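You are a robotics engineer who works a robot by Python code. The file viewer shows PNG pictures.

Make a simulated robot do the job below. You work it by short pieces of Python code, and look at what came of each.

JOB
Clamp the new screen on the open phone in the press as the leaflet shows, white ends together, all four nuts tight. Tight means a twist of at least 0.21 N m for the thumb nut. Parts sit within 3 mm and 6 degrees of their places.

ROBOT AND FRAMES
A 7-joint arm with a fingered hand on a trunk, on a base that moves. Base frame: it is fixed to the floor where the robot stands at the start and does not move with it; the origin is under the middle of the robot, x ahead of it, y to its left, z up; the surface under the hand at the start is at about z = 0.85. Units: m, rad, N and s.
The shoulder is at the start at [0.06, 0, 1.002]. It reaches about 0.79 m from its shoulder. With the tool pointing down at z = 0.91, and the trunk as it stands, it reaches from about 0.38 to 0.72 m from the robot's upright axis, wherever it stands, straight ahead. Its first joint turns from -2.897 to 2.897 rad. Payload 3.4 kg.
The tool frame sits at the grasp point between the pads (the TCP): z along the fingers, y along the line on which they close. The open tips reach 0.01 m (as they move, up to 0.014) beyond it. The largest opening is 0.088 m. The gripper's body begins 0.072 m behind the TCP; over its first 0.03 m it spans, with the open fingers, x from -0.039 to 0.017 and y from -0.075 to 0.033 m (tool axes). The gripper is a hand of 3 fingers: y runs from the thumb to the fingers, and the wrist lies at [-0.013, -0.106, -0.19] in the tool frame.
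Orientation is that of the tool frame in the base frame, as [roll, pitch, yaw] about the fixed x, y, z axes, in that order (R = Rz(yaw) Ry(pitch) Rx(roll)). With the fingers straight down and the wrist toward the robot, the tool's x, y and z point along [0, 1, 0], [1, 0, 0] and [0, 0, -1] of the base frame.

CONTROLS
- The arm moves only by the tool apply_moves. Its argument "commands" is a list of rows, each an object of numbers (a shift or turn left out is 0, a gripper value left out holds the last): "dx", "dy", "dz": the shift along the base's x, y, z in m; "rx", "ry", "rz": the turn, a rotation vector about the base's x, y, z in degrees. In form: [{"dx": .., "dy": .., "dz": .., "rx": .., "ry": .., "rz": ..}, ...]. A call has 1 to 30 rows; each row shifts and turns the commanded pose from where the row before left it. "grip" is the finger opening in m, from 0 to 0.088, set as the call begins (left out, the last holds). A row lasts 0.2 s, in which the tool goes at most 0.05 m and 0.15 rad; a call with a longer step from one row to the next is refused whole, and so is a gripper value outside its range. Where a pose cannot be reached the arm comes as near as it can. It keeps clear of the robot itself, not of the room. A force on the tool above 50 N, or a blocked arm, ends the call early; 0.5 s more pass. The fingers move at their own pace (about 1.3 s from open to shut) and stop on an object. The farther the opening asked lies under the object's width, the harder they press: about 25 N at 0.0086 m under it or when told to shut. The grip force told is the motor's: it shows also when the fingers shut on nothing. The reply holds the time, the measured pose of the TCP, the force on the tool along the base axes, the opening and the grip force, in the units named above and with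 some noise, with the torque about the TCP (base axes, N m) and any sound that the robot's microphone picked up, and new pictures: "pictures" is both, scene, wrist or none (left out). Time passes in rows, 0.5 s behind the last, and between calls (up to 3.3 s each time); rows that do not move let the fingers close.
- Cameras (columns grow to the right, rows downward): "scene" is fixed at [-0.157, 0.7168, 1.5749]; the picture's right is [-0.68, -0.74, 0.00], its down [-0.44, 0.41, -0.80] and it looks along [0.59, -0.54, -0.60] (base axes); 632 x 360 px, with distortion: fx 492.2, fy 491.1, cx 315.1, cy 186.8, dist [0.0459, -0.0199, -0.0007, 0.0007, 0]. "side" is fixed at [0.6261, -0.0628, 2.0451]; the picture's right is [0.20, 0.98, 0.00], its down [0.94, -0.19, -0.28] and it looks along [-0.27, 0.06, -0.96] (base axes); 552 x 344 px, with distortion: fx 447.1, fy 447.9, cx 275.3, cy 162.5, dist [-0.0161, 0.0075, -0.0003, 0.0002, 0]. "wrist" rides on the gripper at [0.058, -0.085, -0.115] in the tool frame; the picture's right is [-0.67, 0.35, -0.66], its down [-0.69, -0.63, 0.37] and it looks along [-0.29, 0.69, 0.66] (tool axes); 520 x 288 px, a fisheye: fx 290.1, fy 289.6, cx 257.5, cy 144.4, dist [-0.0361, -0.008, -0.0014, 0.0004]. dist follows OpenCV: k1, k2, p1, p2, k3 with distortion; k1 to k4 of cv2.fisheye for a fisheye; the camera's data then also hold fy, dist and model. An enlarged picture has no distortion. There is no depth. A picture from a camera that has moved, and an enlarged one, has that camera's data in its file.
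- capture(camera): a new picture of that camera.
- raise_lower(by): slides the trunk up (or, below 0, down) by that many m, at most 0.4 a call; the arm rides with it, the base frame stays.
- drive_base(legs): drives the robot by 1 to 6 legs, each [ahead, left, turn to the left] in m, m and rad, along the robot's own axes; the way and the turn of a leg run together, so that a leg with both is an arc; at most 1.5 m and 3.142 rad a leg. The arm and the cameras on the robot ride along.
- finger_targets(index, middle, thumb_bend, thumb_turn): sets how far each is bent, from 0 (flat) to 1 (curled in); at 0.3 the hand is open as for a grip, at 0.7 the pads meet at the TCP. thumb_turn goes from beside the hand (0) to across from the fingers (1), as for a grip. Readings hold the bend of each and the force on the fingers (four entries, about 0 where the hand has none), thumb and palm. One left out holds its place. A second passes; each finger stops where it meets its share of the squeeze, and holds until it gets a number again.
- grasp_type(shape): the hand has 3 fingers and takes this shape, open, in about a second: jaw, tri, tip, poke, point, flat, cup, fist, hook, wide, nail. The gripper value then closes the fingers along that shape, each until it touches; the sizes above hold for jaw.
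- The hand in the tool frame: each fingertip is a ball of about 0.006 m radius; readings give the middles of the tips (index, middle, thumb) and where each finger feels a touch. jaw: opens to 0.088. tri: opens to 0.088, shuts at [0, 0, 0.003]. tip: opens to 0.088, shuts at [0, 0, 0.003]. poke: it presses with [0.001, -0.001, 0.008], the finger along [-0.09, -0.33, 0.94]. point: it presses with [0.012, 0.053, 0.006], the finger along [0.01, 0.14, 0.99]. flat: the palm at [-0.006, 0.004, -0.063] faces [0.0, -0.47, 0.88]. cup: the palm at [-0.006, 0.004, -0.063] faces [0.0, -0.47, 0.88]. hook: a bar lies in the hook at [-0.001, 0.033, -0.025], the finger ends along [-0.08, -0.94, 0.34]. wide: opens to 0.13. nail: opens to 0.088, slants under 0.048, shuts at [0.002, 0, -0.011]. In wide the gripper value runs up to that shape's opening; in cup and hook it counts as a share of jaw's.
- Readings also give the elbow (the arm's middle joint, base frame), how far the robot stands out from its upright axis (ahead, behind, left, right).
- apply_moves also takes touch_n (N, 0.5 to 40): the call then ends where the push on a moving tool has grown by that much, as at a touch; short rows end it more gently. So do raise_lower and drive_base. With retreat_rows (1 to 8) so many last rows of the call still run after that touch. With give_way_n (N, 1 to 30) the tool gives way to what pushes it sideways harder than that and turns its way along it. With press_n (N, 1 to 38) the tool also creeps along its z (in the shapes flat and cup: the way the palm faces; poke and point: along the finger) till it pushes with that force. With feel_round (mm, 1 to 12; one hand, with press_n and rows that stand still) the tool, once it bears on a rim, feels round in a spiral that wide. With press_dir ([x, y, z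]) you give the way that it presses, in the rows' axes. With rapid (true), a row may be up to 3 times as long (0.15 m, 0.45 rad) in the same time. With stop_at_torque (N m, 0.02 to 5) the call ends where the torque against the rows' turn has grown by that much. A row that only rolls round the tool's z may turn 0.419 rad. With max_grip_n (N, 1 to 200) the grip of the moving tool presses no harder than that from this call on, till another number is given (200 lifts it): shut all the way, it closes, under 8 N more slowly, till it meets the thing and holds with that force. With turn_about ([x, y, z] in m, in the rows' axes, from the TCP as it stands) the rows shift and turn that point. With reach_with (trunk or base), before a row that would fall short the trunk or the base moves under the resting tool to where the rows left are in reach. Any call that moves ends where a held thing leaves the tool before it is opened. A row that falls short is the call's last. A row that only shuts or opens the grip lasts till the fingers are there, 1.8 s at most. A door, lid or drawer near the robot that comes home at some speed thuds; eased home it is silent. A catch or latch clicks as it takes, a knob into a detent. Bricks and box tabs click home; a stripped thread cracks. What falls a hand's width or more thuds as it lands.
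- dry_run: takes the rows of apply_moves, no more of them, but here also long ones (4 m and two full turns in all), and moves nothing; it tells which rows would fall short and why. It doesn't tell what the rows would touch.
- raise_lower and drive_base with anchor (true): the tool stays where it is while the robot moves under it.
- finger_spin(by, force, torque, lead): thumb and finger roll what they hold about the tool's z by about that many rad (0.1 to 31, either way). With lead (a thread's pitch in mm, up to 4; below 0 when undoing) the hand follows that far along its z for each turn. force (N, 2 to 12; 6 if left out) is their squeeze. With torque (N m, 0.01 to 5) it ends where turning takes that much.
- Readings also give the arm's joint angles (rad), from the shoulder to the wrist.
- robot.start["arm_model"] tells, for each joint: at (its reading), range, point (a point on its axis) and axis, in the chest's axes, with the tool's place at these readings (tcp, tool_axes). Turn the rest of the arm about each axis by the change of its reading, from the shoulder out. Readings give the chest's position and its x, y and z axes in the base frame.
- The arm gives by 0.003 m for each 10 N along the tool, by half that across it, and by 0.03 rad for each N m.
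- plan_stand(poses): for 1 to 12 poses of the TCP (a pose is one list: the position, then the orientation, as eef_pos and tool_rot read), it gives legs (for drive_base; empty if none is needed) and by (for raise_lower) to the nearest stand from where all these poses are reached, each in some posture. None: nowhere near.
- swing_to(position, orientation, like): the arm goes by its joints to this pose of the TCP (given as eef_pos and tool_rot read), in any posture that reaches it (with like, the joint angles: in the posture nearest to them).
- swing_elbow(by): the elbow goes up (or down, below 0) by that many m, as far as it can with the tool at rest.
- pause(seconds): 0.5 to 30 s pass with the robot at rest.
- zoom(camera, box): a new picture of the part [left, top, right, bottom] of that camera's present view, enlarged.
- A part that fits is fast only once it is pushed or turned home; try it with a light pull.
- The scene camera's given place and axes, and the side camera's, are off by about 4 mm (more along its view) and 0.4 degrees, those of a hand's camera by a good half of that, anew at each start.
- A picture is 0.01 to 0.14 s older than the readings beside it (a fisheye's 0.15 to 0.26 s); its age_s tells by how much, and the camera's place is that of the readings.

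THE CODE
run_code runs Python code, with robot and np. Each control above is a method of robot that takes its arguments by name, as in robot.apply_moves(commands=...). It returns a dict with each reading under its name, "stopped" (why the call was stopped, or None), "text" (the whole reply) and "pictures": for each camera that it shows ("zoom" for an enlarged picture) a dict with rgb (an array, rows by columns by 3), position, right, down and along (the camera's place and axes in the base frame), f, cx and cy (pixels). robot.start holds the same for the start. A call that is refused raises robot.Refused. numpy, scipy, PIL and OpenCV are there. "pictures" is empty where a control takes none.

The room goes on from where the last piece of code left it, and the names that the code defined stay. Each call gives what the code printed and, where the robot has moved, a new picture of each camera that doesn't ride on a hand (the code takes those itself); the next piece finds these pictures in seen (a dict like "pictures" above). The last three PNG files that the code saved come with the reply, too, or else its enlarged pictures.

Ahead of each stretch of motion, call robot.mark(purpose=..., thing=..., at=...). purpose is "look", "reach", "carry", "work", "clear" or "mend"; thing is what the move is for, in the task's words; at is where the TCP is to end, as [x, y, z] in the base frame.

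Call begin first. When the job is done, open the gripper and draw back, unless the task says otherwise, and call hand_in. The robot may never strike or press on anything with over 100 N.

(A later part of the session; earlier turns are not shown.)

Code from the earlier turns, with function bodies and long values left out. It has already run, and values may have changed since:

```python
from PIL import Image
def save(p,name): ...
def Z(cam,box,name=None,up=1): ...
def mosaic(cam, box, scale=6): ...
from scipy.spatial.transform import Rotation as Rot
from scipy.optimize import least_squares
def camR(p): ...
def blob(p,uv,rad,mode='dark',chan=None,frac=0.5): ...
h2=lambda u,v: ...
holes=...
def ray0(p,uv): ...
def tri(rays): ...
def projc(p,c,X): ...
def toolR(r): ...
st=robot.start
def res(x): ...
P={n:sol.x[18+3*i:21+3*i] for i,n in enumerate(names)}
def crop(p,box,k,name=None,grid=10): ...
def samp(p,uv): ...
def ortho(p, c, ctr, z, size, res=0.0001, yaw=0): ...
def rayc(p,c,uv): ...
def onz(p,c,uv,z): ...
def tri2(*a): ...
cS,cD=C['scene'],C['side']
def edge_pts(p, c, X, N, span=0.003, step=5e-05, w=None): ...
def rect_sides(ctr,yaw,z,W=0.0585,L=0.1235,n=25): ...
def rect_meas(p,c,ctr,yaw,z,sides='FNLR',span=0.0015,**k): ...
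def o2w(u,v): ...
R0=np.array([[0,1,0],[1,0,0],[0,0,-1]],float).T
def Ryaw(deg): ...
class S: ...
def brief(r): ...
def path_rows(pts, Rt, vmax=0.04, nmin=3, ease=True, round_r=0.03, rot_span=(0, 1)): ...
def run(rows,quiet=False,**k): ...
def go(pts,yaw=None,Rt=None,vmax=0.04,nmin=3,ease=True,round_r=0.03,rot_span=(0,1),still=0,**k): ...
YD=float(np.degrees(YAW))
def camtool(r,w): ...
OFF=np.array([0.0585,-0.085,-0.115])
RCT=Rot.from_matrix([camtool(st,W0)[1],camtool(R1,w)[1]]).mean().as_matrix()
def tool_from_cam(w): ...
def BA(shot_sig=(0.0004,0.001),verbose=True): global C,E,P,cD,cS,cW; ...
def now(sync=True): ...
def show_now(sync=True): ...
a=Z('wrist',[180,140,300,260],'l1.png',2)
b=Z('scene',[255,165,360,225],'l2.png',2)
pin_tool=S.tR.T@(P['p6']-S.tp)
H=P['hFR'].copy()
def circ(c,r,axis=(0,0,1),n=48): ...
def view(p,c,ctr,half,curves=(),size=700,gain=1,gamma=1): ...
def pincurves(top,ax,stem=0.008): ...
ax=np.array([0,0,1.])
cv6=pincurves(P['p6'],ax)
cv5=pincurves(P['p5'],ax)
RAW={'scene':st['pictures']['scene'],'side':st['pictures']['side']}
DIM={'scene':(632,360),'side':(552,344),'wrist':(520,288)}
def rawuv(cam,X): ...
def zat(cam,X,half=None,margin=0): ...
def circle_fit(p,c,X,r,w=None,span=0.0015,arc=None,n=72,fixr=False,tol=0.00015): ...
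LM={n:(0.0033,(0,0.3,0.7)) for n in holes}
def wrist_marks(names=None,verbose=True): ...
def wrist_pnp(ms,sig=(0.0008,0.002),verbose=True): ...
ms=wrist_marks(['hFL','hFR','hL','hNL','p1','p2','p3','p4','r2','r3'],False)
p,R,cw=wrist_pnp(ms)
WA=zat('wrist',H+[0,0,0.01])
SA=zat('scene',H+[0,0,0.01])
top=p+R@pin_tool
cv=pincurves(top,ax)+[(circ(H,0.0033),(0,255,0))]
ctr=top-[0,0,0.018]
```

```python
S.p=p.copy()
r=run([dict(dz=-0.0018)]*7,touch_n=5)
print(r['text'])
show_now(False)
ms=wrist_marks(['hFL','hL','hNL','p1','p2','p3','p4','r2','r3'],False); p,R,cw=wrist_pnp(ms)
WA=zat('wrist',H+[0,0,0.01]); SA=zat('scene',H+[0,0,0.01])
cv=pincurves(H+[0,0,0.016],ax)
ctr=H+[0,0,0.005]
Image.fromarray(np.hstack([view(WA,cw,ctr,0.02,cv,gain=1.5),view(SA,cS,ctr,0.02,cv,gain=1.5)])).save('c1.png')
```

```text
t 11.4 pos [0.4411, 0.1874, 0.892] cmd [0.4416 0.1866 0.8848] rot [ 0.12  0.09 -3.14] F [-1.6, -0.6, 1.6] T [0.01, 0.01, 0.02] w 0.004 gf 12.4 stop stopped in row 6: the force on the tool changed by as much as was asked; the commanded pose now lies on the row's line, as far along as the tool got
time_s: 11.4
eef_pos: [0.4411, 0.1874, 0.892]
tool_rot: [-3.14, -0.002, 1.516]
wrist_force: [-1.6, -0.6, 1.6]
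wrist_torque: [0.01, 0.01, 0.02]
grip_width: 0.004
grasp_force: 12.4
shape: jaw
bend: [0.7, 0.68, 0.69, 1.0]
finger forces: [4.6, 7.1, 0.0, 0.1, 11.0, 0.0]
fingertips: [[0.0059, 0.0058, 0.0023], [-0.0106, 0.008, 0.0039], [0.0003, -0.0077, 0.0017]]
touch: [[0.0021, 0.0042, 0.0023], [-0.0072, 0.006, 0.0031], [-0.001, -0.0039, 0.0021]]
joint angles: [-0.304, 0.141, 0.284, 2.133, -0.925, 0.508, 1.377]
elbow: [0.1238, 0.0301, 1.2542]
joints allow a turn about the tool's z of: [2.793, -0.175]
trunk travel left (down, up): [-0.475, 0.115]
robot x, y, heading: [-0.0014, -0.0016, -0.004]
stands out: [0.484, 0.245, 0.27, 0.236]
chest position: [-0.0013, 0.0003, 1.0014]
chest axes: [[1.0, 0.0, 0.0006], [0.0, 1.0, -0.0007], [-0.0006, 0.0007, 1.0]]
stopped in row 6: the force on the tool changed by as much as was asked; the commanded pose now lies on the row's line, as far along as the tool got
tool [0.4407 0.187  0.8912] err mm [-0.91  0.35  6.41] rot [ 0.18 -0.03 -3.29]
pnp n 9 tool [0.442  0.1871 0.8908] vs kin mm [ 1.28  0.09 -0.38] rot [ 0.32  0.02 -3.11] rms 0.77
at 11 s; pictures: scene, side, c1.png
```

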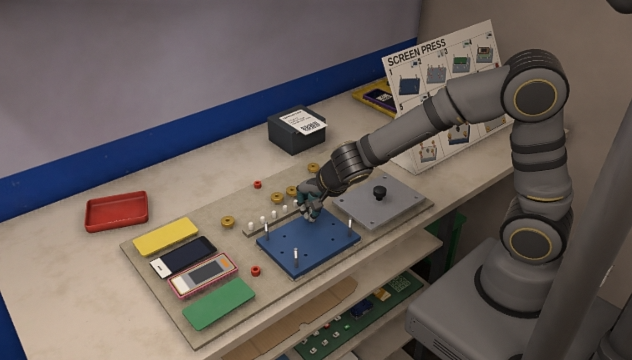

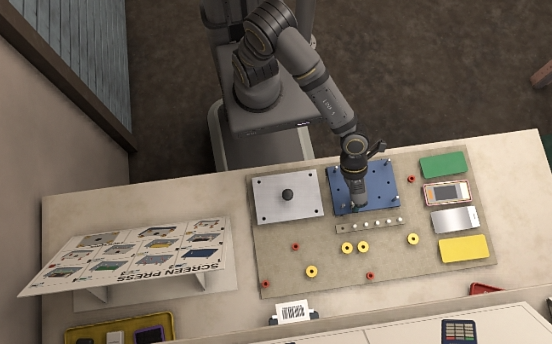

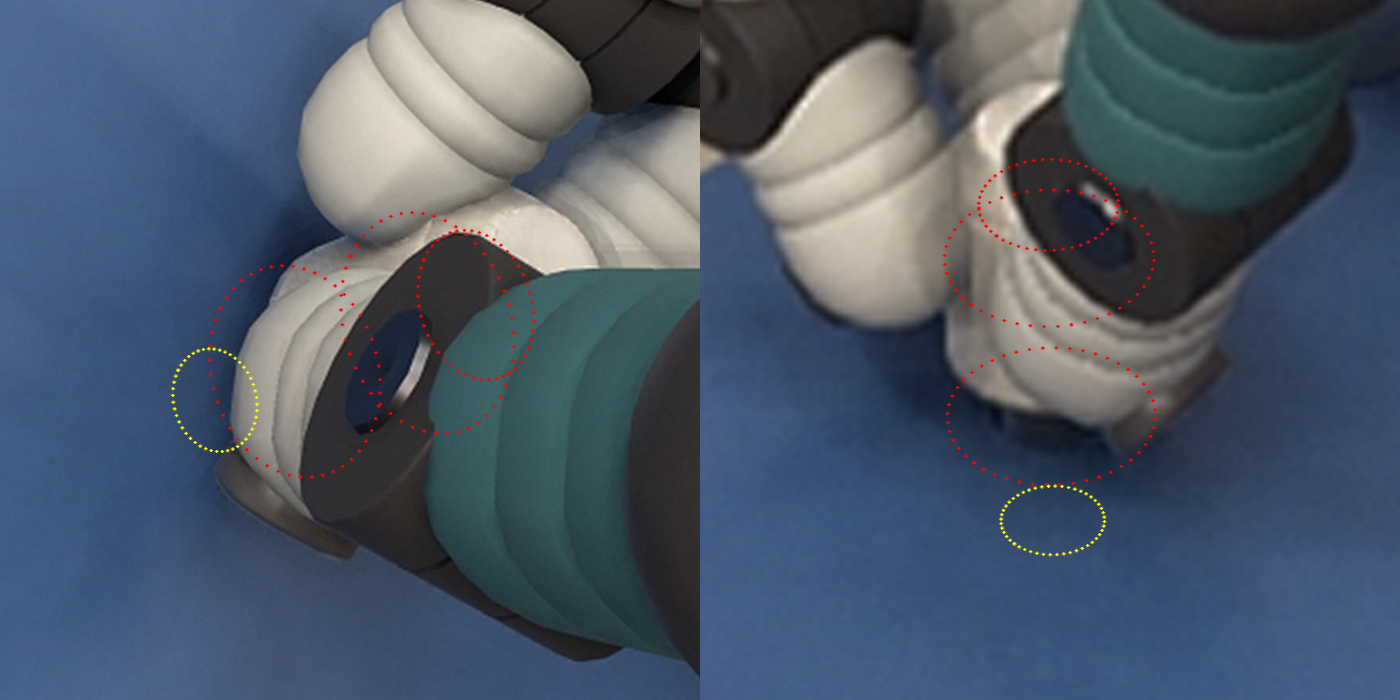

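```python
robot.mark(purpose='work',thing='press the pin home',at=[0.4415,0.187,0.886])
S.p=p.copy()
r=run([dict(dx=-0.0004)]+[dict(dx=0.0)]*4,press_n=9)
print(r['text'])
def look_pin(H,names=None):
    show_now(False)
    ms=wrist_marks(names,False); p,R,cw=wrist_pnp(ms)
    WA=zat('wrist',H+[0,0,0.01]); SA=zat('scene',H+[0,0,0.01])
    cv=pincurves(H+[0,0,0.016],ax)[:3]
    ctr=H+[0,0,0.008]
    Image.fromarray(np.hstack([view(WA,cw,ctr,0.02,cv,gain=1.5),view(SA,cS,ctr,0.02,cv,gain=1.5)])).save('c1.png')
    return p,R,cw
p,R,cw=look_pin(H,['hFL','hL','hNL','p1','p2','p3','p4','r2','r3'])
```

```text
t 12.6 pos [0.4416, 0.1875, 0.89] cmd [0.4416 0.1871 0.8908] rot [ 0.16 -0.27 -3.14] F [0.6, 0.0, 7.2] T [-0.03, -0.01, 0.0] w 0.0038 gf 12.1 stop None
time_s: 12.6
eef_pos: [0.4416, 0.1875, 0.89]
tool_rot: [3.137, -0.003, 1.516]
wrist_force: [0.6, 0.0, 7.2]
mean force: [0.43, -0.41, 6.25]
wrist_torque: [-0.03, -0.01, 0.0]
grip_width: 0.0038
grasp_force: 12.1
shape: jaw
bend: [0.71, 0.67, 0.69, 1.0]
finger forces: [7.4, 9.4, 0.0, 0.0, 10.8, 0.0]
fingertips: [[0.0059, 0.0058, 0.0023], [-0.0087, 0.0089, 0.0023], [0.0003, -0.0077, 0.0017]]
touch: [[0.0018, 0.0042, 0.0025], [-0.007, 0.0062, 0.0035], [-0.0025, -0.0036, 0.0023]]
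joint angles: [-0.309, 0.143, 0.281, 2.138, -0.948, 0.503, 1.4]
elbow: [0.1262, 0.0322, 1.2563]
joints allow a turn about the tool's z of: [2.793, -0.175]
trunk travel left (down, up): [-0.475, 0.115]
robot x, y, heading: [-0.0014, -0.0016, -0.004]
stands out: [0.484, 0.245, 0.27, 0.236]
chest position: [-0.0015, 0.0002, 1.0015]
chest axes: [[1.0, 0.0, 0.0009], [0.0, 1.0, -0.0006], [-0.0009, 0.0006, 1.0]]
tool [0.4421 0.188  0.8902] err mm [ 0.49  0.94 -0.61] rot [ 0.28 -0.25 -3.26]
pnp n 8 tool [0.4416 0.1874 0.8893] vs kin mm [-0.41 -0.64 -0.86] rot [ 0.39 -0.18 -3.07] rms 0.85
at 13 s; pictures: scene, side, c1.png
```

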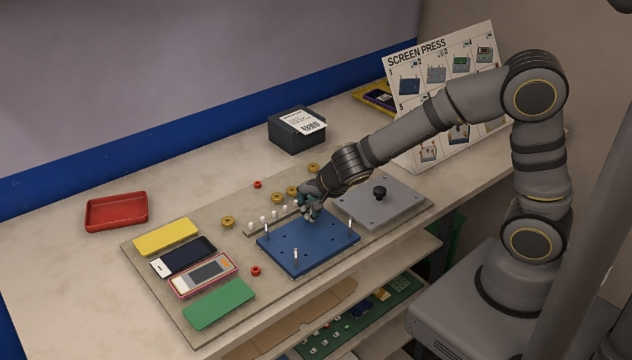

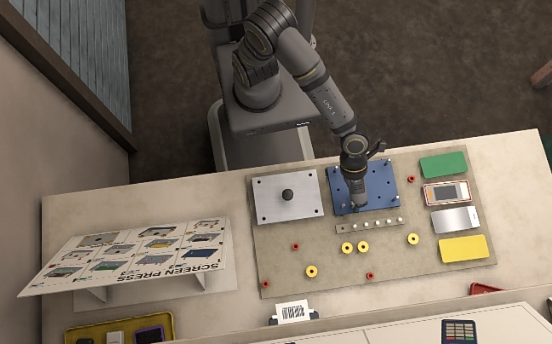

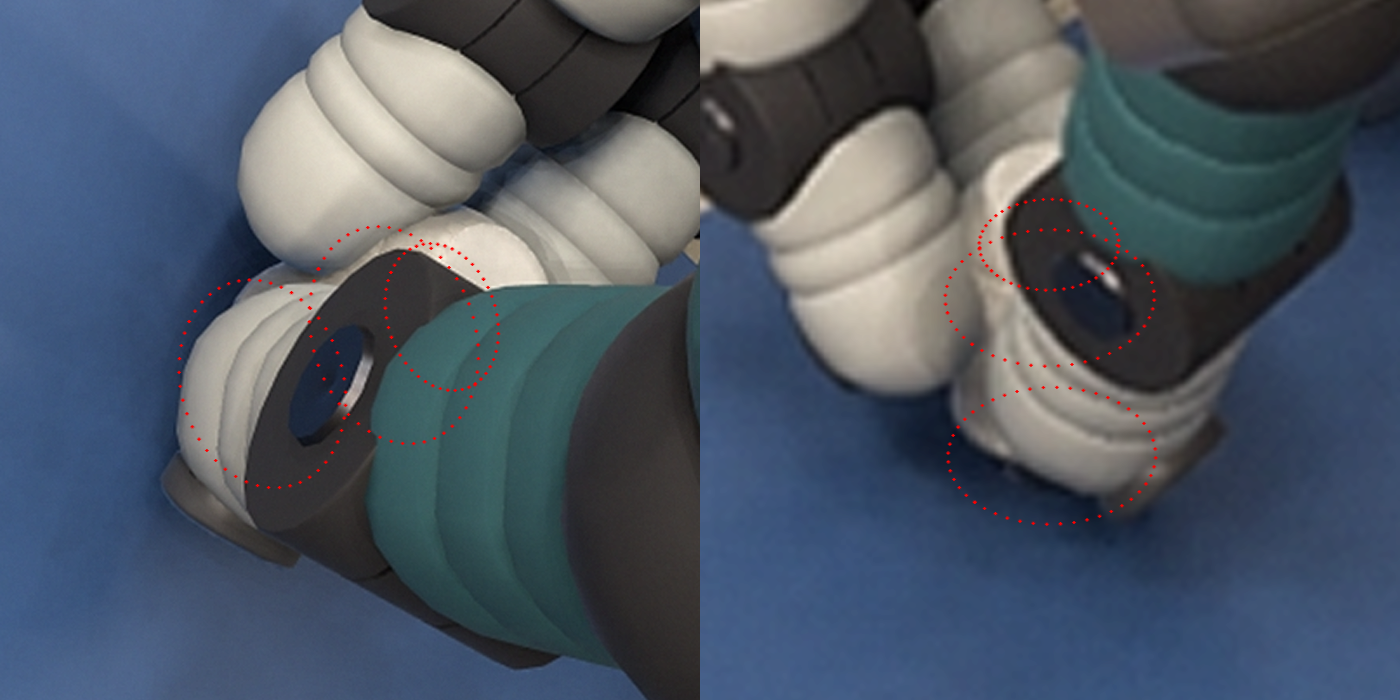

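```python
S.p=p.copy()
r=run([dict(dx=0.0)]*8,press_n=14,max_grip_n=18,grip=0.0)
print(r['text'])
p,R,cw=look_pin(H,['hFL','hL','hNL','p1','p2','p3','p4','r2','r3'])
```

```text
t 14.4 pos [0.4418, 0.1884, 0.8859] cmd [0.4416 0.1874 0.8893] rot [ 0.16 -0.38 -3.14] F [1.1, 0.4, 13.9] T [-0.03, -0.05, 0.0] w 0.0047 gf 17.7 stop None
time_s: 14.4
eef_pos: [0.4418, 0.1884, 0.8859]
tool_rot: [3.135, -0.003, 1.516]
wrist_force: [1.1, 0.4, 13.9]
mean force: [0.8, 0.3, 9.74]
wrist_torque: [-0.03, -0.05, 0.0]
grip_width: 0.0047
grasp_force: 17.7
shape: jaw
bend: [0.71, 0.68, 0.69, 1.0]
finger forces: [10.8, 15.0, 0.0, 0.1, 16.7, 0.1]
fingertips: [[0.0037, 0.0049, 0.002], [-0.0087, 0.0089, 0.0023], [0.0014, -0.0071, 0.0023]]
touch: [[0.0015, 0.004, 0.0017], [-0.007, 0.0064, 0.0046], [-0.0021, -0.0033, 0.0023]]
joint angles: [-0.318, 0.159, 0.274, 2.142, -0.983, 0.492, 1.438]
elbow: [0.1269, 0.0332, 1.2556]
joints allow a turn about the tool's z of: [2.793, -0.175]
trunk travel left (down, up): [-0.475, 0.115]
robot x, y, heading: [-0.0014, -0.0016, -0.004]
stands out: [0.484, 0.245, 0.271, 0.236]
chest position: [0.0006, 0.0004, 1.0015]
chest axes: [[1.0, 0.0, 0.0013], [0.0, 1.0, -0.0005], [-0.0013, 0.0005, 1.0]]
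heard: snap
tool [0.4413 0.1882 0.8856] err mm [-0.34  0.82 -3.73] rot [ 0.28 -0.39 -3.2 ]
pnp n 8 tool [0.4419 0.1876 0.8844] vs kin mm [ 0.59 -0.54 -1.15] rot [ 0.28 -0.28 -3.02] rms 0.69
at 14 s; pictures: scene, side, c1.png
```

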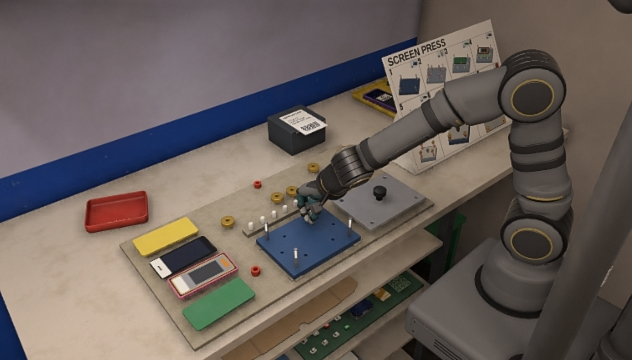

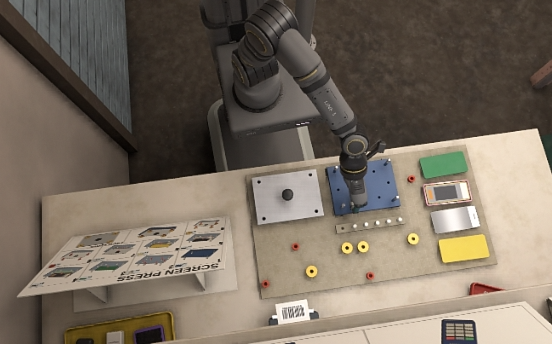

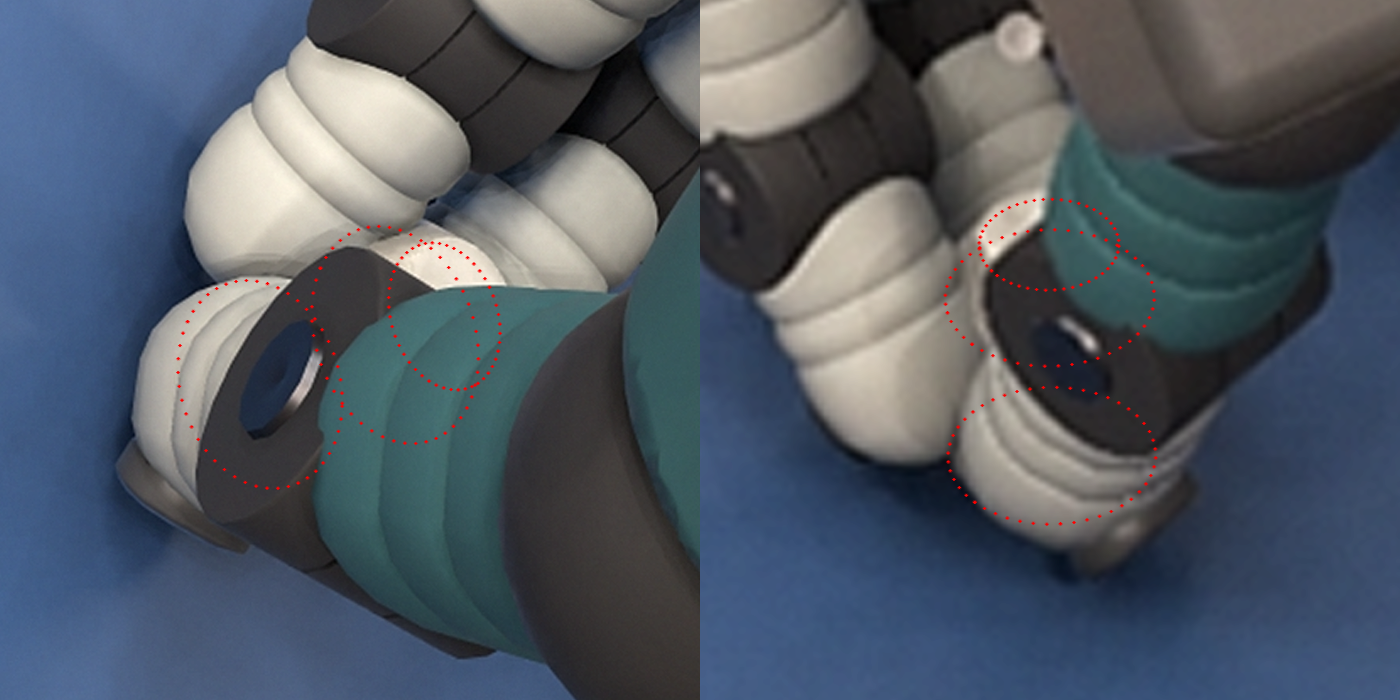

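```python
robot.mark(purpose='work',thing='light pull on the pin',at=[0.4418,0.1876,0.887])
S.p=p.copy()
r=run([dict(dz=0.002),dict(dz=0.002),dict(dz=0.0015),dict(dz=0.0),dict(dz=0.0)])
print(r['text'])
p,R,cw=look_pin(H,['hFL','hL','hNL','p1','p2','p3','p4','r2','r3'])
```

```text
t 15.7 pos [0.4405, 0.1883, 0.8849] cmd [0.4419 0.1876 0.8899] rot [ 0.06 -0.04 -3.2 ] F [-0.1, -0.5, 1.8] T [-0.03, -0.01, 0.01] w 0.0043 gf 17.8 stop None
time_s: 15.7
eef_pos: [0.4405, 0.1883, 0.8849]
tool_rot: [3.141, -0.001, 1.515]
wrist_force: [-0.1, -0.5, 1.8]
mean force: [0.37, 0.63, 2.28]
wrist_torque: [-0.03, -0.01, 0.01]
grip_width: 0.0043
grasp_force: 17.8
shape: jaw
bend: [0.71, 0.67, 0.69, 1.0]
finger forces: [7.9, 13.4, 0.1, 0.0, 15.2, 0.0]
fingertips: [[0.0053, 0.0055, 0.0022], [-0.0087, 0.0089, 0.0023], [0.0014, -0.0071, 0.0023]]
touch: [[0.0013, 0.0044, 0.0019], [-0.0078, 0.0072, 0.0042], [-0.0011, -0.0027, 0.0021]]
joint angles: [-0.314, 0.154, 0.278, 2.14, -0.962, 0.497, 1.417]
elbow: [0.1266, 0.0299, 1.2543]
joints allow a turn about the tool's z of: [2.793, -0.175]
trunk travel left (down, up): [-0.475, 0.115]
robot x, y, heading: [-0.0014, -0.0016, -0.004]
stands out: [0.484, 0.245, 0.271, 0.237]
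chest position: [-0.0011, 0.0009, 1.0024]
chest axes: [[1.0, 0.0, 0.0005], [0.0, 1.0, -0.0009], [-0.0005, 0.0009, 1.0]]
tool [0.4403 0.1879 0.8856] err mm [-1.63  0.25 -4.31] rot [ 0.14 -0.05 -3.23]
pnp n 8 tool [0.4416 0.1875 0.8853] vs kin mm [ 1.36 -0.34 -0.29] rot [ 0.23  0.02 -3.12] rms 0.75
at 16 s; pictures: scene, side, c1.png
```

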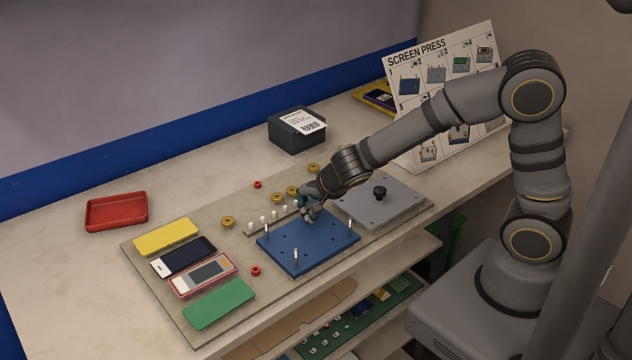

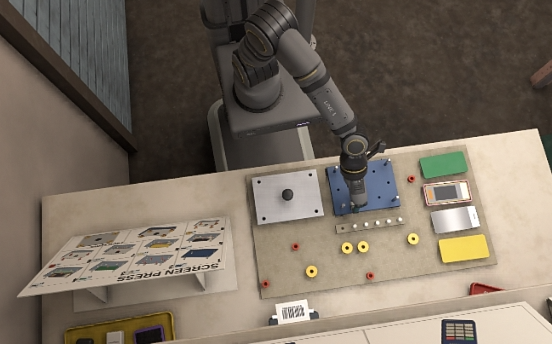

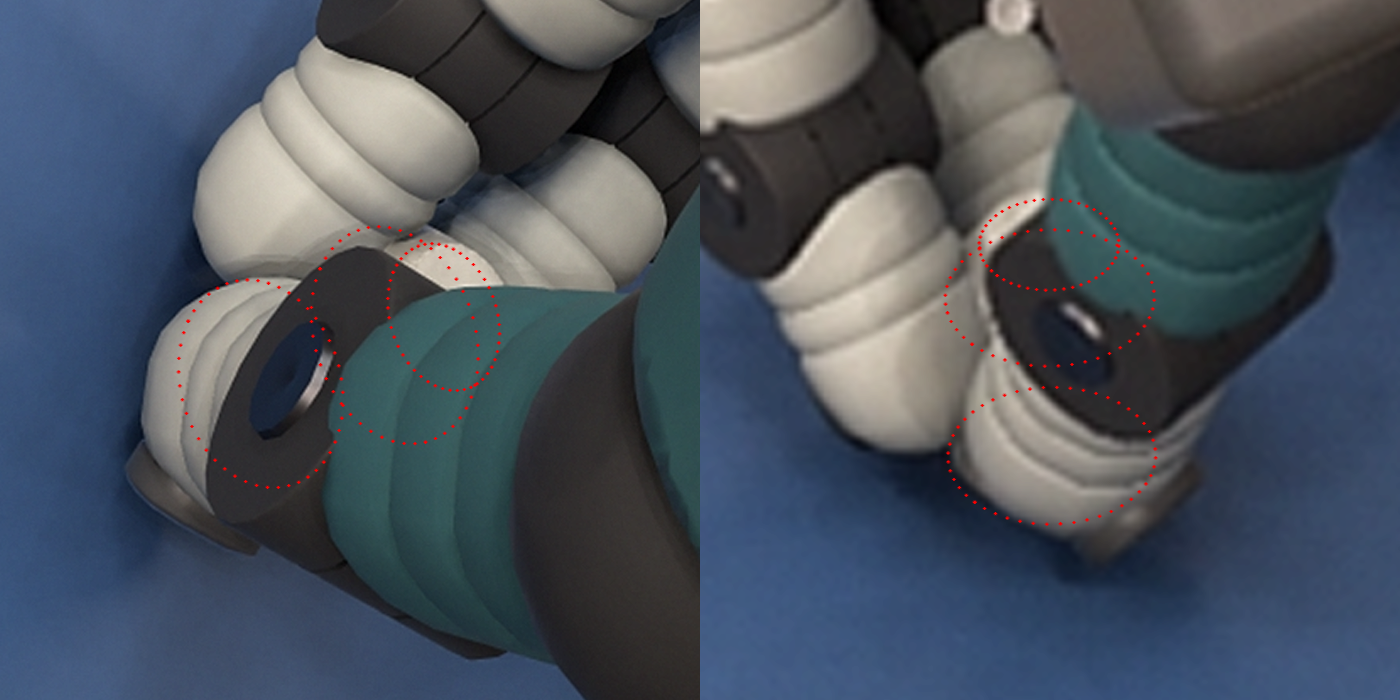

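```python
S.p=p.copy()
r=run([dict(dz=0.0025),dict(dz=0.0),dict(dz=0.0)])
print(r['mean force'])
p,R,cw=look_pin(H,['hFL','hL','hNL','p1','p2','p3','p4','r2','r3'])
```

```text
t 16.9 pos [0.4411, 0.1887, 0.8876] cmd [0.4416 0.1875 0.8878] rot [ 0.12  0.03 -3.08] F [-0.7, 0.3, -3.0] T [-0.02, -0.01, 0.01] w 0.0041 gf 17.9 stop None
[-0.33, 0.46, -2.27]
tool [0.4413 0.1876 0.8858] err mm [-0.33  0.02 -2.03] rot [ 0.24  0.03 -3.25]
pnp n 8 tool [0.4412 0.1874 0.8861] vs kin mm [-0.05 -0.18  0.34] rot [ 0.25  0.11 -3.11] rms 0.68
at 17 s; pictures: scene, side, c1.png
```

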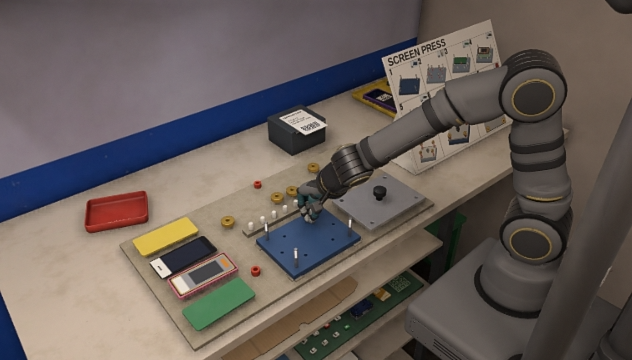

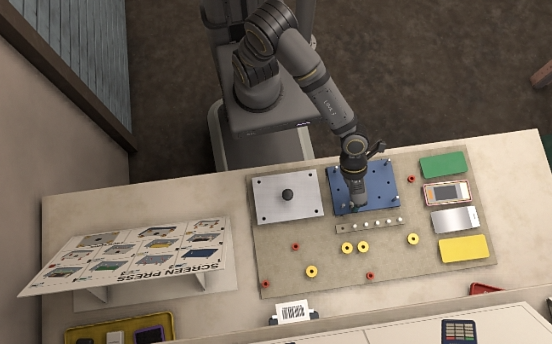

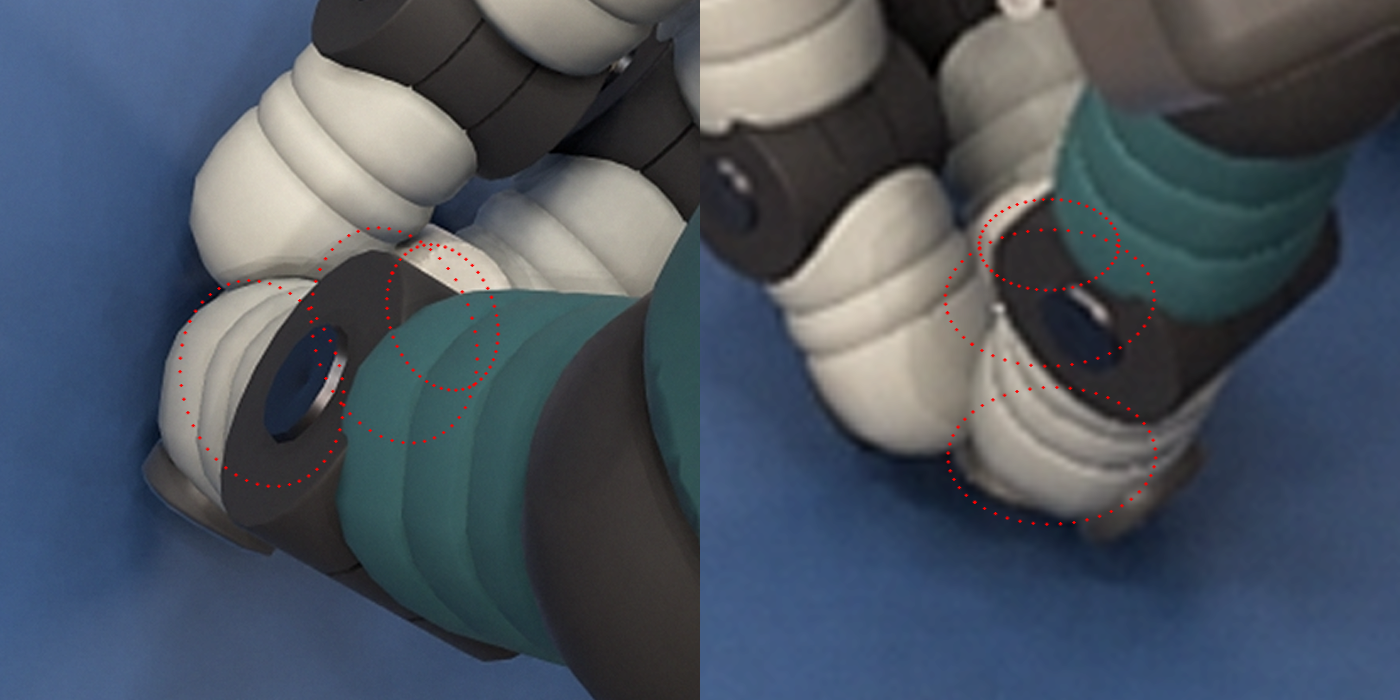

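```python
S.p=p.copy()+[0,0,0.001]
robot.mark(purpose='clear',thing='first pin',at=[p[0],p[1],0.915])
run([dict(dx=0.0)],grip=0.028,quiet=True)
def pin_grasp(n):
    G=P[n].copy(); G[2]=0.884; return G+Ryaw(YD)@[0.0025,-0.0005,0]
G=pin_grasp('p5')
robot.mark(purpose='reach',thing='second pin',at=G.tolist())
r=go([S.p+[0,0,0.035],G+[0,0,0.036],G+[0,0,0.016]],yaw=YD,vmax=0.025,round_r=0.018,still=1)
show_now(False)
ms=wrist_marks(['hFL','hL','hNL','p1','p2','p3','p4','r2','r3','sFR','sFL']); p,R,cw=wrist_pnp(ms)
WA=zat('wrist',H+[0,0,0.01],margin=50); SA=zat('scene',H+[0,0,0.01]); DA=zat('side',H)
cv=pincurves(H+[0,0,0.016],ax)[:3]; ctr=H+[0,0,0.008]
Image.fromarray(np.hstack([view(WA,cw,ctr,0.02,cv,gain=1.2),view(SA,cS,ctr,0.02,cv,gain=1.2)])).save('c1.png')
```

```text
t 20.3 pos [0.5064, 0.175, 0.9017] cmd [0.5074 0.1742 0.9   ] rot [-0.17 -0.09 -3.71] F [-0.5, -0.3, 0.3] T [0.02, -0.04, -0.02] w 0.0272 gf 0.0 stop None
tool [0.5077 0.175  0.9001] err mm [0.3  0.8  0.07] rot [-0.21 -0.24 -3.85]
hFL [0.77 1.25] 3.37 1.0
p1 [0.2  0.29] 4.27 0.79
p2 [0.04 0.65] 4.27 0.82
p3 [-0.19  0.89] 4.29 0.81
p4 [-0.25  1.12] 4.27 0.85
r2 [ 0.33 -0.15] 4.58 0.97
r3 [-0.55 -0.43] 4.63 1.0
sFL [0.48 0.83] 2.92 1.0
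pnp n 8 tool [0.5076 0.1741 0.9005] vs kin mm [-0.09 -0.94  0.45] rot [ 0.13 -0.03 -3.44] rms 1.38
at 20 s; pictures: scene, side, c1.png
```

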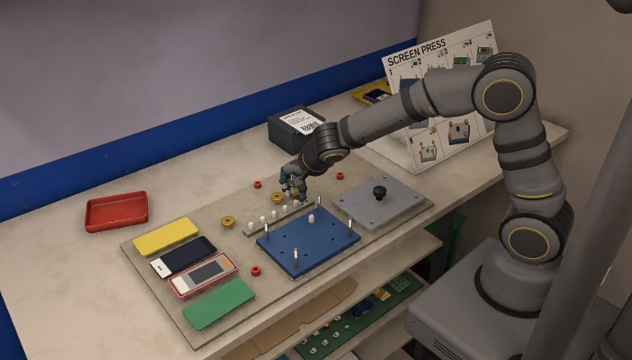

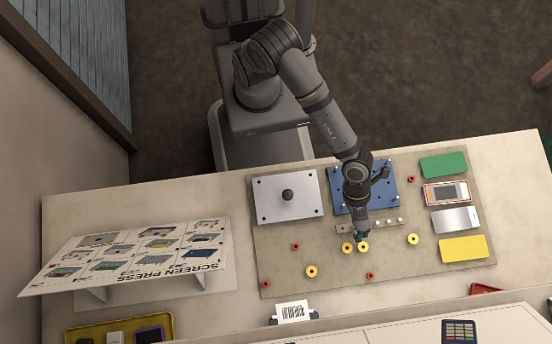

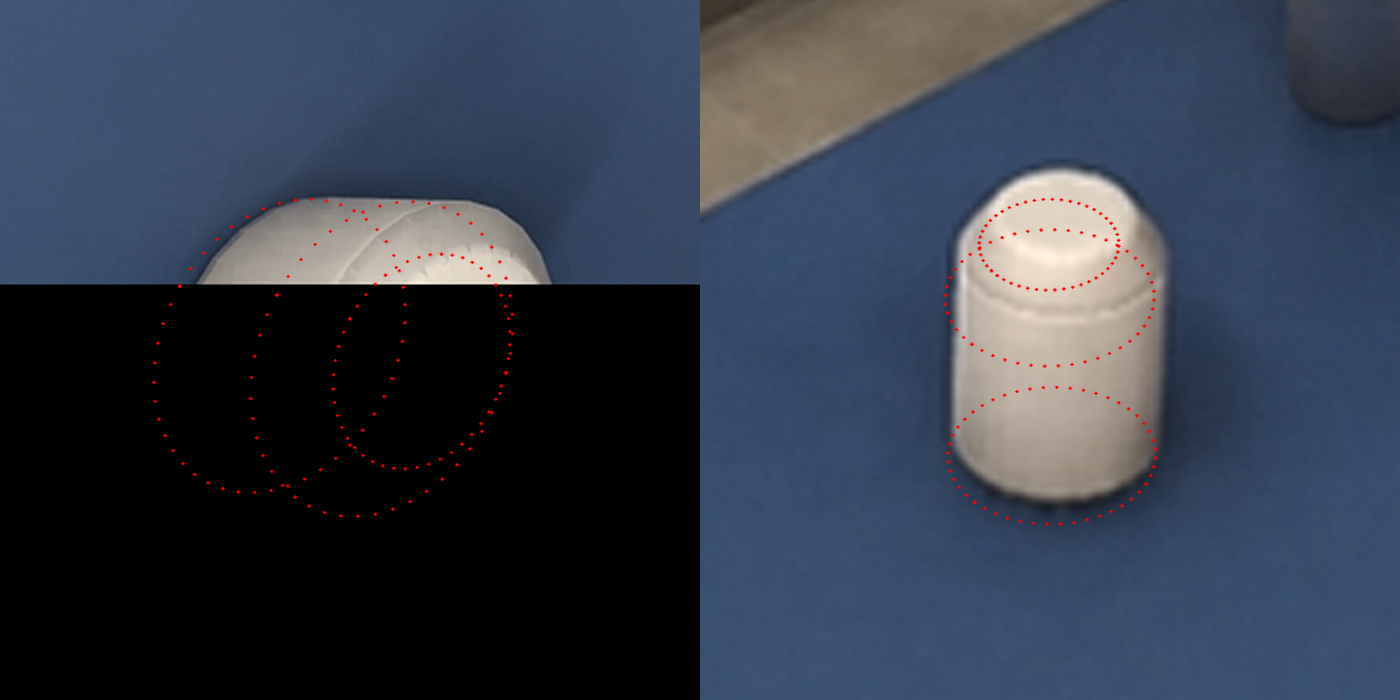

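```python
for n in ['p5','p6']: LM.pop(n,None)
LM.pop('hFR')
for n in ['p1','p2','p3','p4']: LM[n]=(0.0043,None)
S.p=p.copy()
r=go(G,nmin=3)
r=run([dict(dx=0.0)],grip=0.0,max_grip_n=13)
print(r['fingertips'],r['finger forces'])
H=P['hR'].copy()
PIN_T=np.array([-0.0023,-0.0002,0])
T=H-Ryaw(YD)@PIN_T; T[2]=0.8985
robot.mark(purpose='carry',thing='pin into the right end hole',at=[T[0],T[1],0.886])
q=S.p.copy()
r=go([q+[0,0,0.022],[q[0]-0.01,q[1],0.953],[T[0]+0.003,T[1],0.953],T],vmax=0.03,round_r=0.02,still=1)
print(r['fingertips'],r['finger forces'])
def look_hover(H,ptool=np.array([-0.0023,-0.0002,-0.004])):
    show_now(False)
    ms=wrist_marks(None,False); p,R,cw=wrist_pnp(ms)
    WA=zat('wrist',H+[0,0,0.01]); SA=zat('scene',H+[0,0,0.01])
    top=p+R@ptool; print('pin top',top,'minus hole mm',((top-H)*1000).round(2))
    cv=pincurves(top,ax)+[(circ(H,0.0033),(0,255,0))]
    ctr=top-[0,0,0.018]
    Image.fromarray(np.vstack([np.hstack([view(WA,cw,ctr,0.02,c_,gain=1.7),view(SA,cS,ctr,0.02,c_,gain=1.7)]) for c_ in ((),cv)])).save('c1.png')
    return p,R,cw
p,R,cw=look_hover(H)
```

```text
t 21.3 pos [0.5071, 0.1733, 0.885] cmd [0.5074 0.1742 0.884 ] rot [-0.18 -0.2  -3.71] F [0.5, -0.7, -0.5] T [0.01, 0.02, -0.01] w 0.0272 gf 0.2 stop None
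t 22.8 pos [0.507, 0.1734, 0.8848] cmd [0.5074 0.1742 0.884 ] rot [-0.29 -0.2  -3.71] F [0.0, -0.3, 0.3] T [-0.01, -0.01, -0.02] w 0.0014 gf 9.5 stop None
[[0.0047, 0.006, 0.0036], [-0.0083, 0.0086, 0.0042], [0.0, -0.0076, 0.0037]] [5.6, 6.2, 0.1, 0.0, 9.5, 0.0]
t 25.5 pos [0.4021, 0.1558, 0.8997] cmd [0.4038 0.1568 0.8985] rot [-0.18 -0.2  -3.71] F [0.0, 0.9, -0.6] T [0.03, 0.0, -0.02] w 0.0006 gf 9.1 stop None
[[0.0047, 0.0051, 0.0032], [-0.0108, 0.0088, 0.0042], [0.0012, -0.0065, 0.0029]] [3.7, 7.1, 0.0, 0.0, 8.9, 0.0]
tool [0.403  0.1567 0.8972] err mm [-0.82 -0.1  -1.27] rot [-0.2  -0.22 -3.81]
pnp n 5 tool [0.4026 0.1564 0.8997] vs kin mm [-0.38 -0.25  2.42] rot [-0.19 -0.26 -3.74] rms 0.81
pin top [0.4022 0.1542 0.9037] minus hole mm [-1.23 -0.34 28.63]
at 25 s; pictures: scene, side, c1.png
```

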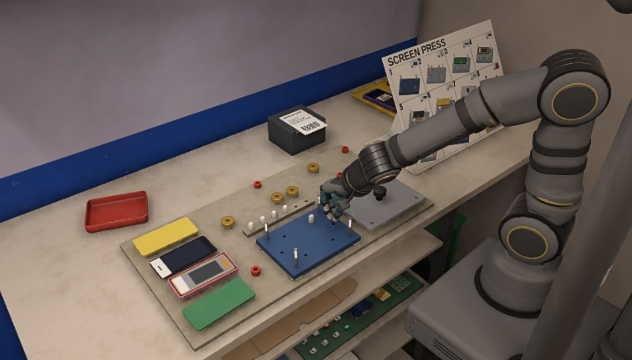

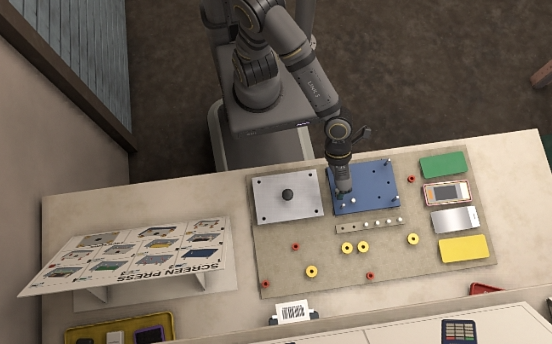

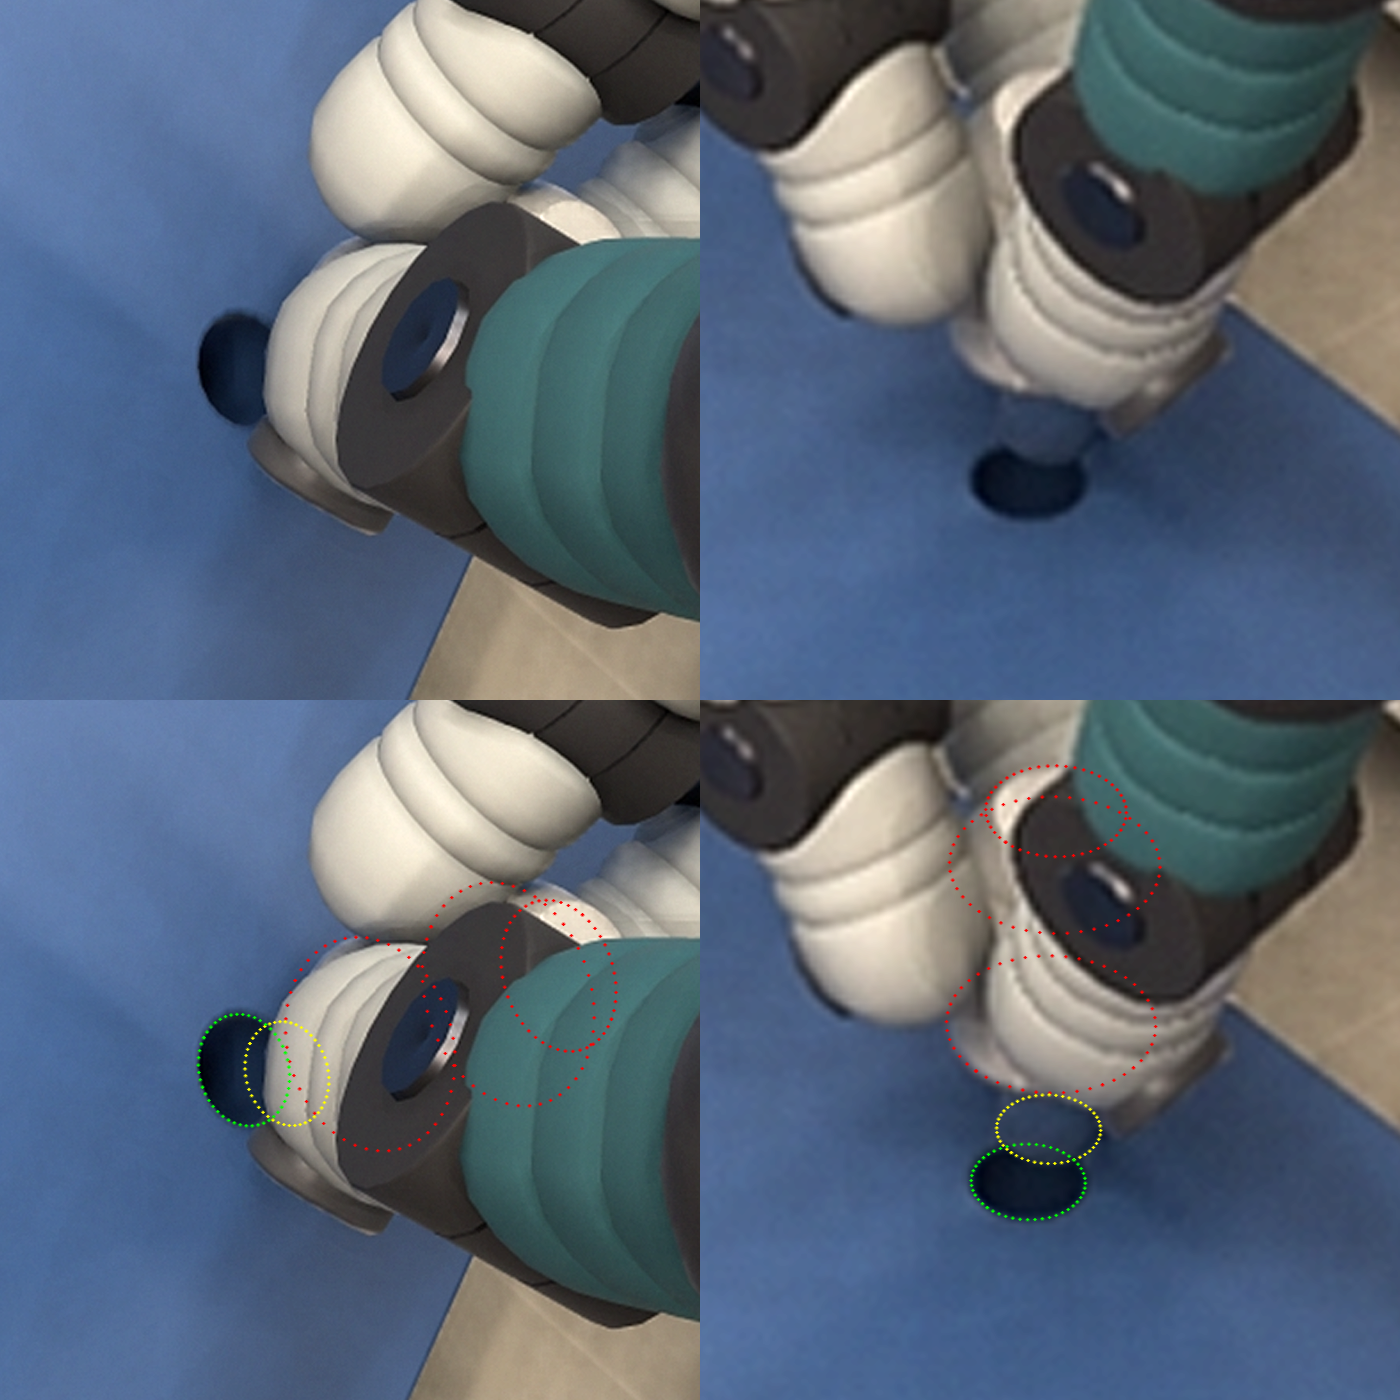

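```python
for c_,R_,q in S.log:
    if 'touch' in q and len(q['touch'])==3:
        t=np.array(q['touch'])[:,:2]; f=np.array(q['fingertips'])[:,:2]
        def cc(t):
            A=2*(t[1:]-t[0]); b=(t[1:]**2).sum(1)-(t[0]**2).sum(); c=np.linalg.solve(A,b); return (c*1000).round(1),round(np.linalg.norm(t[0]-c)*1000,1)
        print(q['time_s'],'touch',cc(t),'tips',cc(f),q['touch'])
DA=zat('side',H+[0,0,0.02]); WB=zat('wrist',S.tp,half=0.035)
Image.fromarray(np.hstack([view(DA,cD,H+[0,0,0.02],0.04,gain=1.3),view(WB,cW,S.tp,0.035,gain=1.5)])).save('c1.png')
```

```text
6.1 touch (array([-2.8,  1.4]), np.float64(6.5)) tips (array([-2.5,  1.5]), np.float64(10.4)) [[0.002, 0.0058, 0.0027], [-0.0072, 0.0062, 0.0034], [0.0001, -0.0044, 0.0025]]
8.8 touch (array([-3.3,  1.8]), np.float64(5.7)) tips (array([-3. ,  1.7]), np.float64(10.0)) [[0.0014, 0.005, 0.0026], [-0.007, 0.0061, 0.003], [-0.0015, -0.0036, 0.0025]]
9.7 touch (array([-3.2,  1.5]), np.float64(6.1)) tips (array([-3. ,  1.7]), np.float64(10.0)) [[0.0018, 0.005, 0.0034], [-0.0074, 0.006, 0.0034], [-0.0009, -0.0041, 0.0017]]
11.4 touch (array([-3.2,  1.6]), np.float64(5.9)) tips (array([-3.1,  1.6]), np.float64(9.9)) [[0.0021, 0.0042, 0.0023], [-0.0072, 0.006, 0.0031], [-0.001, -0.0039, 0.0021]]
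12.6 touch (array([-3.3,  1.9]), np.float64(5.6)) tips (array([-2.7,  1.4]), np.float64(9.6)) [[0.0018, 0.0042, 0.0025], [-0.007, 0.0062, 0.0035], [-0.0025, -0.0036, 0.0023]]
14.4 touch (array([-3.7,  2. ]), np.float64(5.5)) tips (array([-4.6,  0.3]), np.float64(9.5)) [[0.0015, 0.004, 0.0017], [-0.007, 0.0064, 0.0046], [-0.0021, -0.0033, 0.0023]]
15.7 touch (array([-4.3,  2.3]), np.float64(6.0)) tips (array([-3.2,  1.2]), np.float64(9.5)) [[0.0013, 0.0044, 0.0019], [-0.0078, 0.0072, 0.0042], [-0.0011, -0.0027, 0.0021]]
16.9 touch (array([-3.9,  2.6]), np.float64(6.1)) tips (array([-4.5,  1.6]), np.float64(9.2)) [[0.0021, 0.0035, 0.0035], [-0.008, 0.0071, 0.003], [-0.0012, -0.0028, 0.0028]]
22.8 touch (array([-3. ,  1.3]), np.float64(5.6)) tips (array([-3. ,  1.1]), np.float64(9.2)) [[0.0023, 0.0032, 0.0039], [-0.0068, 0.0054, 0.0036], [-0.0001, -0.0035, 0.0026]]
25.5 touch (array([-3.8,  2.2]), np.float64(5.6)) tips (array([-4.4,  1.5]), np.float64(9.7)) [[0.0016, 0.0035, 0.0031], [-0.008, 0.0058, 0.0044], [-0.0015, -0.0029, 0.0023]]
at 25 s; pictures: c1.png
```

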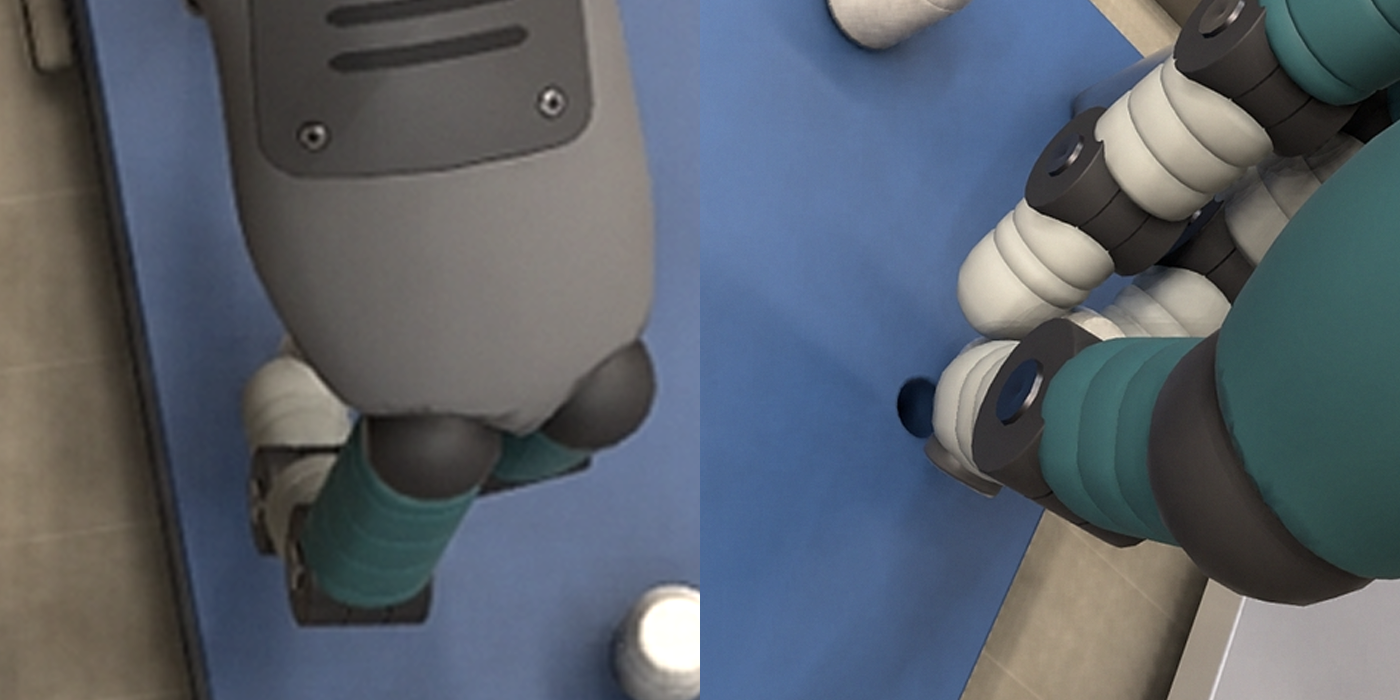

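```python
S.p=p.copy()
r=run([dict(dx=0.0009,dy=0.001,dz=-0.001),dict(dz=-0.0015)]+[dict(dz=-0.0018)]*5,touch_n=4)
show_now(False); ms=wrist_marks(None,False); p,R,cw=wrist_pnp(ms)
print(r.get('touch'))
p,R,cw=look_pin(H)
```

```text
t 27.3 pos [0.4047, 0.1562, 0.8931] cmd [0.4035 0.1574 0.8882] rot [-0.18 -0.2  -3.71] F [0.0, 1.2, 0.7] T [0.02, 0.02, -0.01] w 0.002 gf 13.2 stop stopped in row 7: the force on the tool changed by as much as was asked; the commanded pose now lies on the row's line, as far along as the tool got
tool [0.404  0.1573 0.8926] err mm [ 0.53 -0.16  4.44] rot [-0.24 -0.17 -3.76]
pnp n 7 tool [0.4043 0.1572 0.892 ] vs kin mm [ 0.33 -0.11 -0.57] rot [-0.26 -0.14 -3.66] rms 0.52
[[0.0015, 0.0015, 0.0075], [-0.0071, 0.0075, 0.0042], [-0.0006, -0.0023, 0.0025]]
tool [0.404  0.1573 0.8926] err mm [ 0.53 -0.16  4.44] rot [-0.24 -0.17 -3.76]
pnp n 7 tool [0.4043 0.1571 0.8921] vs kin mm [ 0.31 -0.13 -0.55] rot [-0.24 -0.14 -3.66] rms 0.56
at 27 s; pictures: scene, side, c1.png
```

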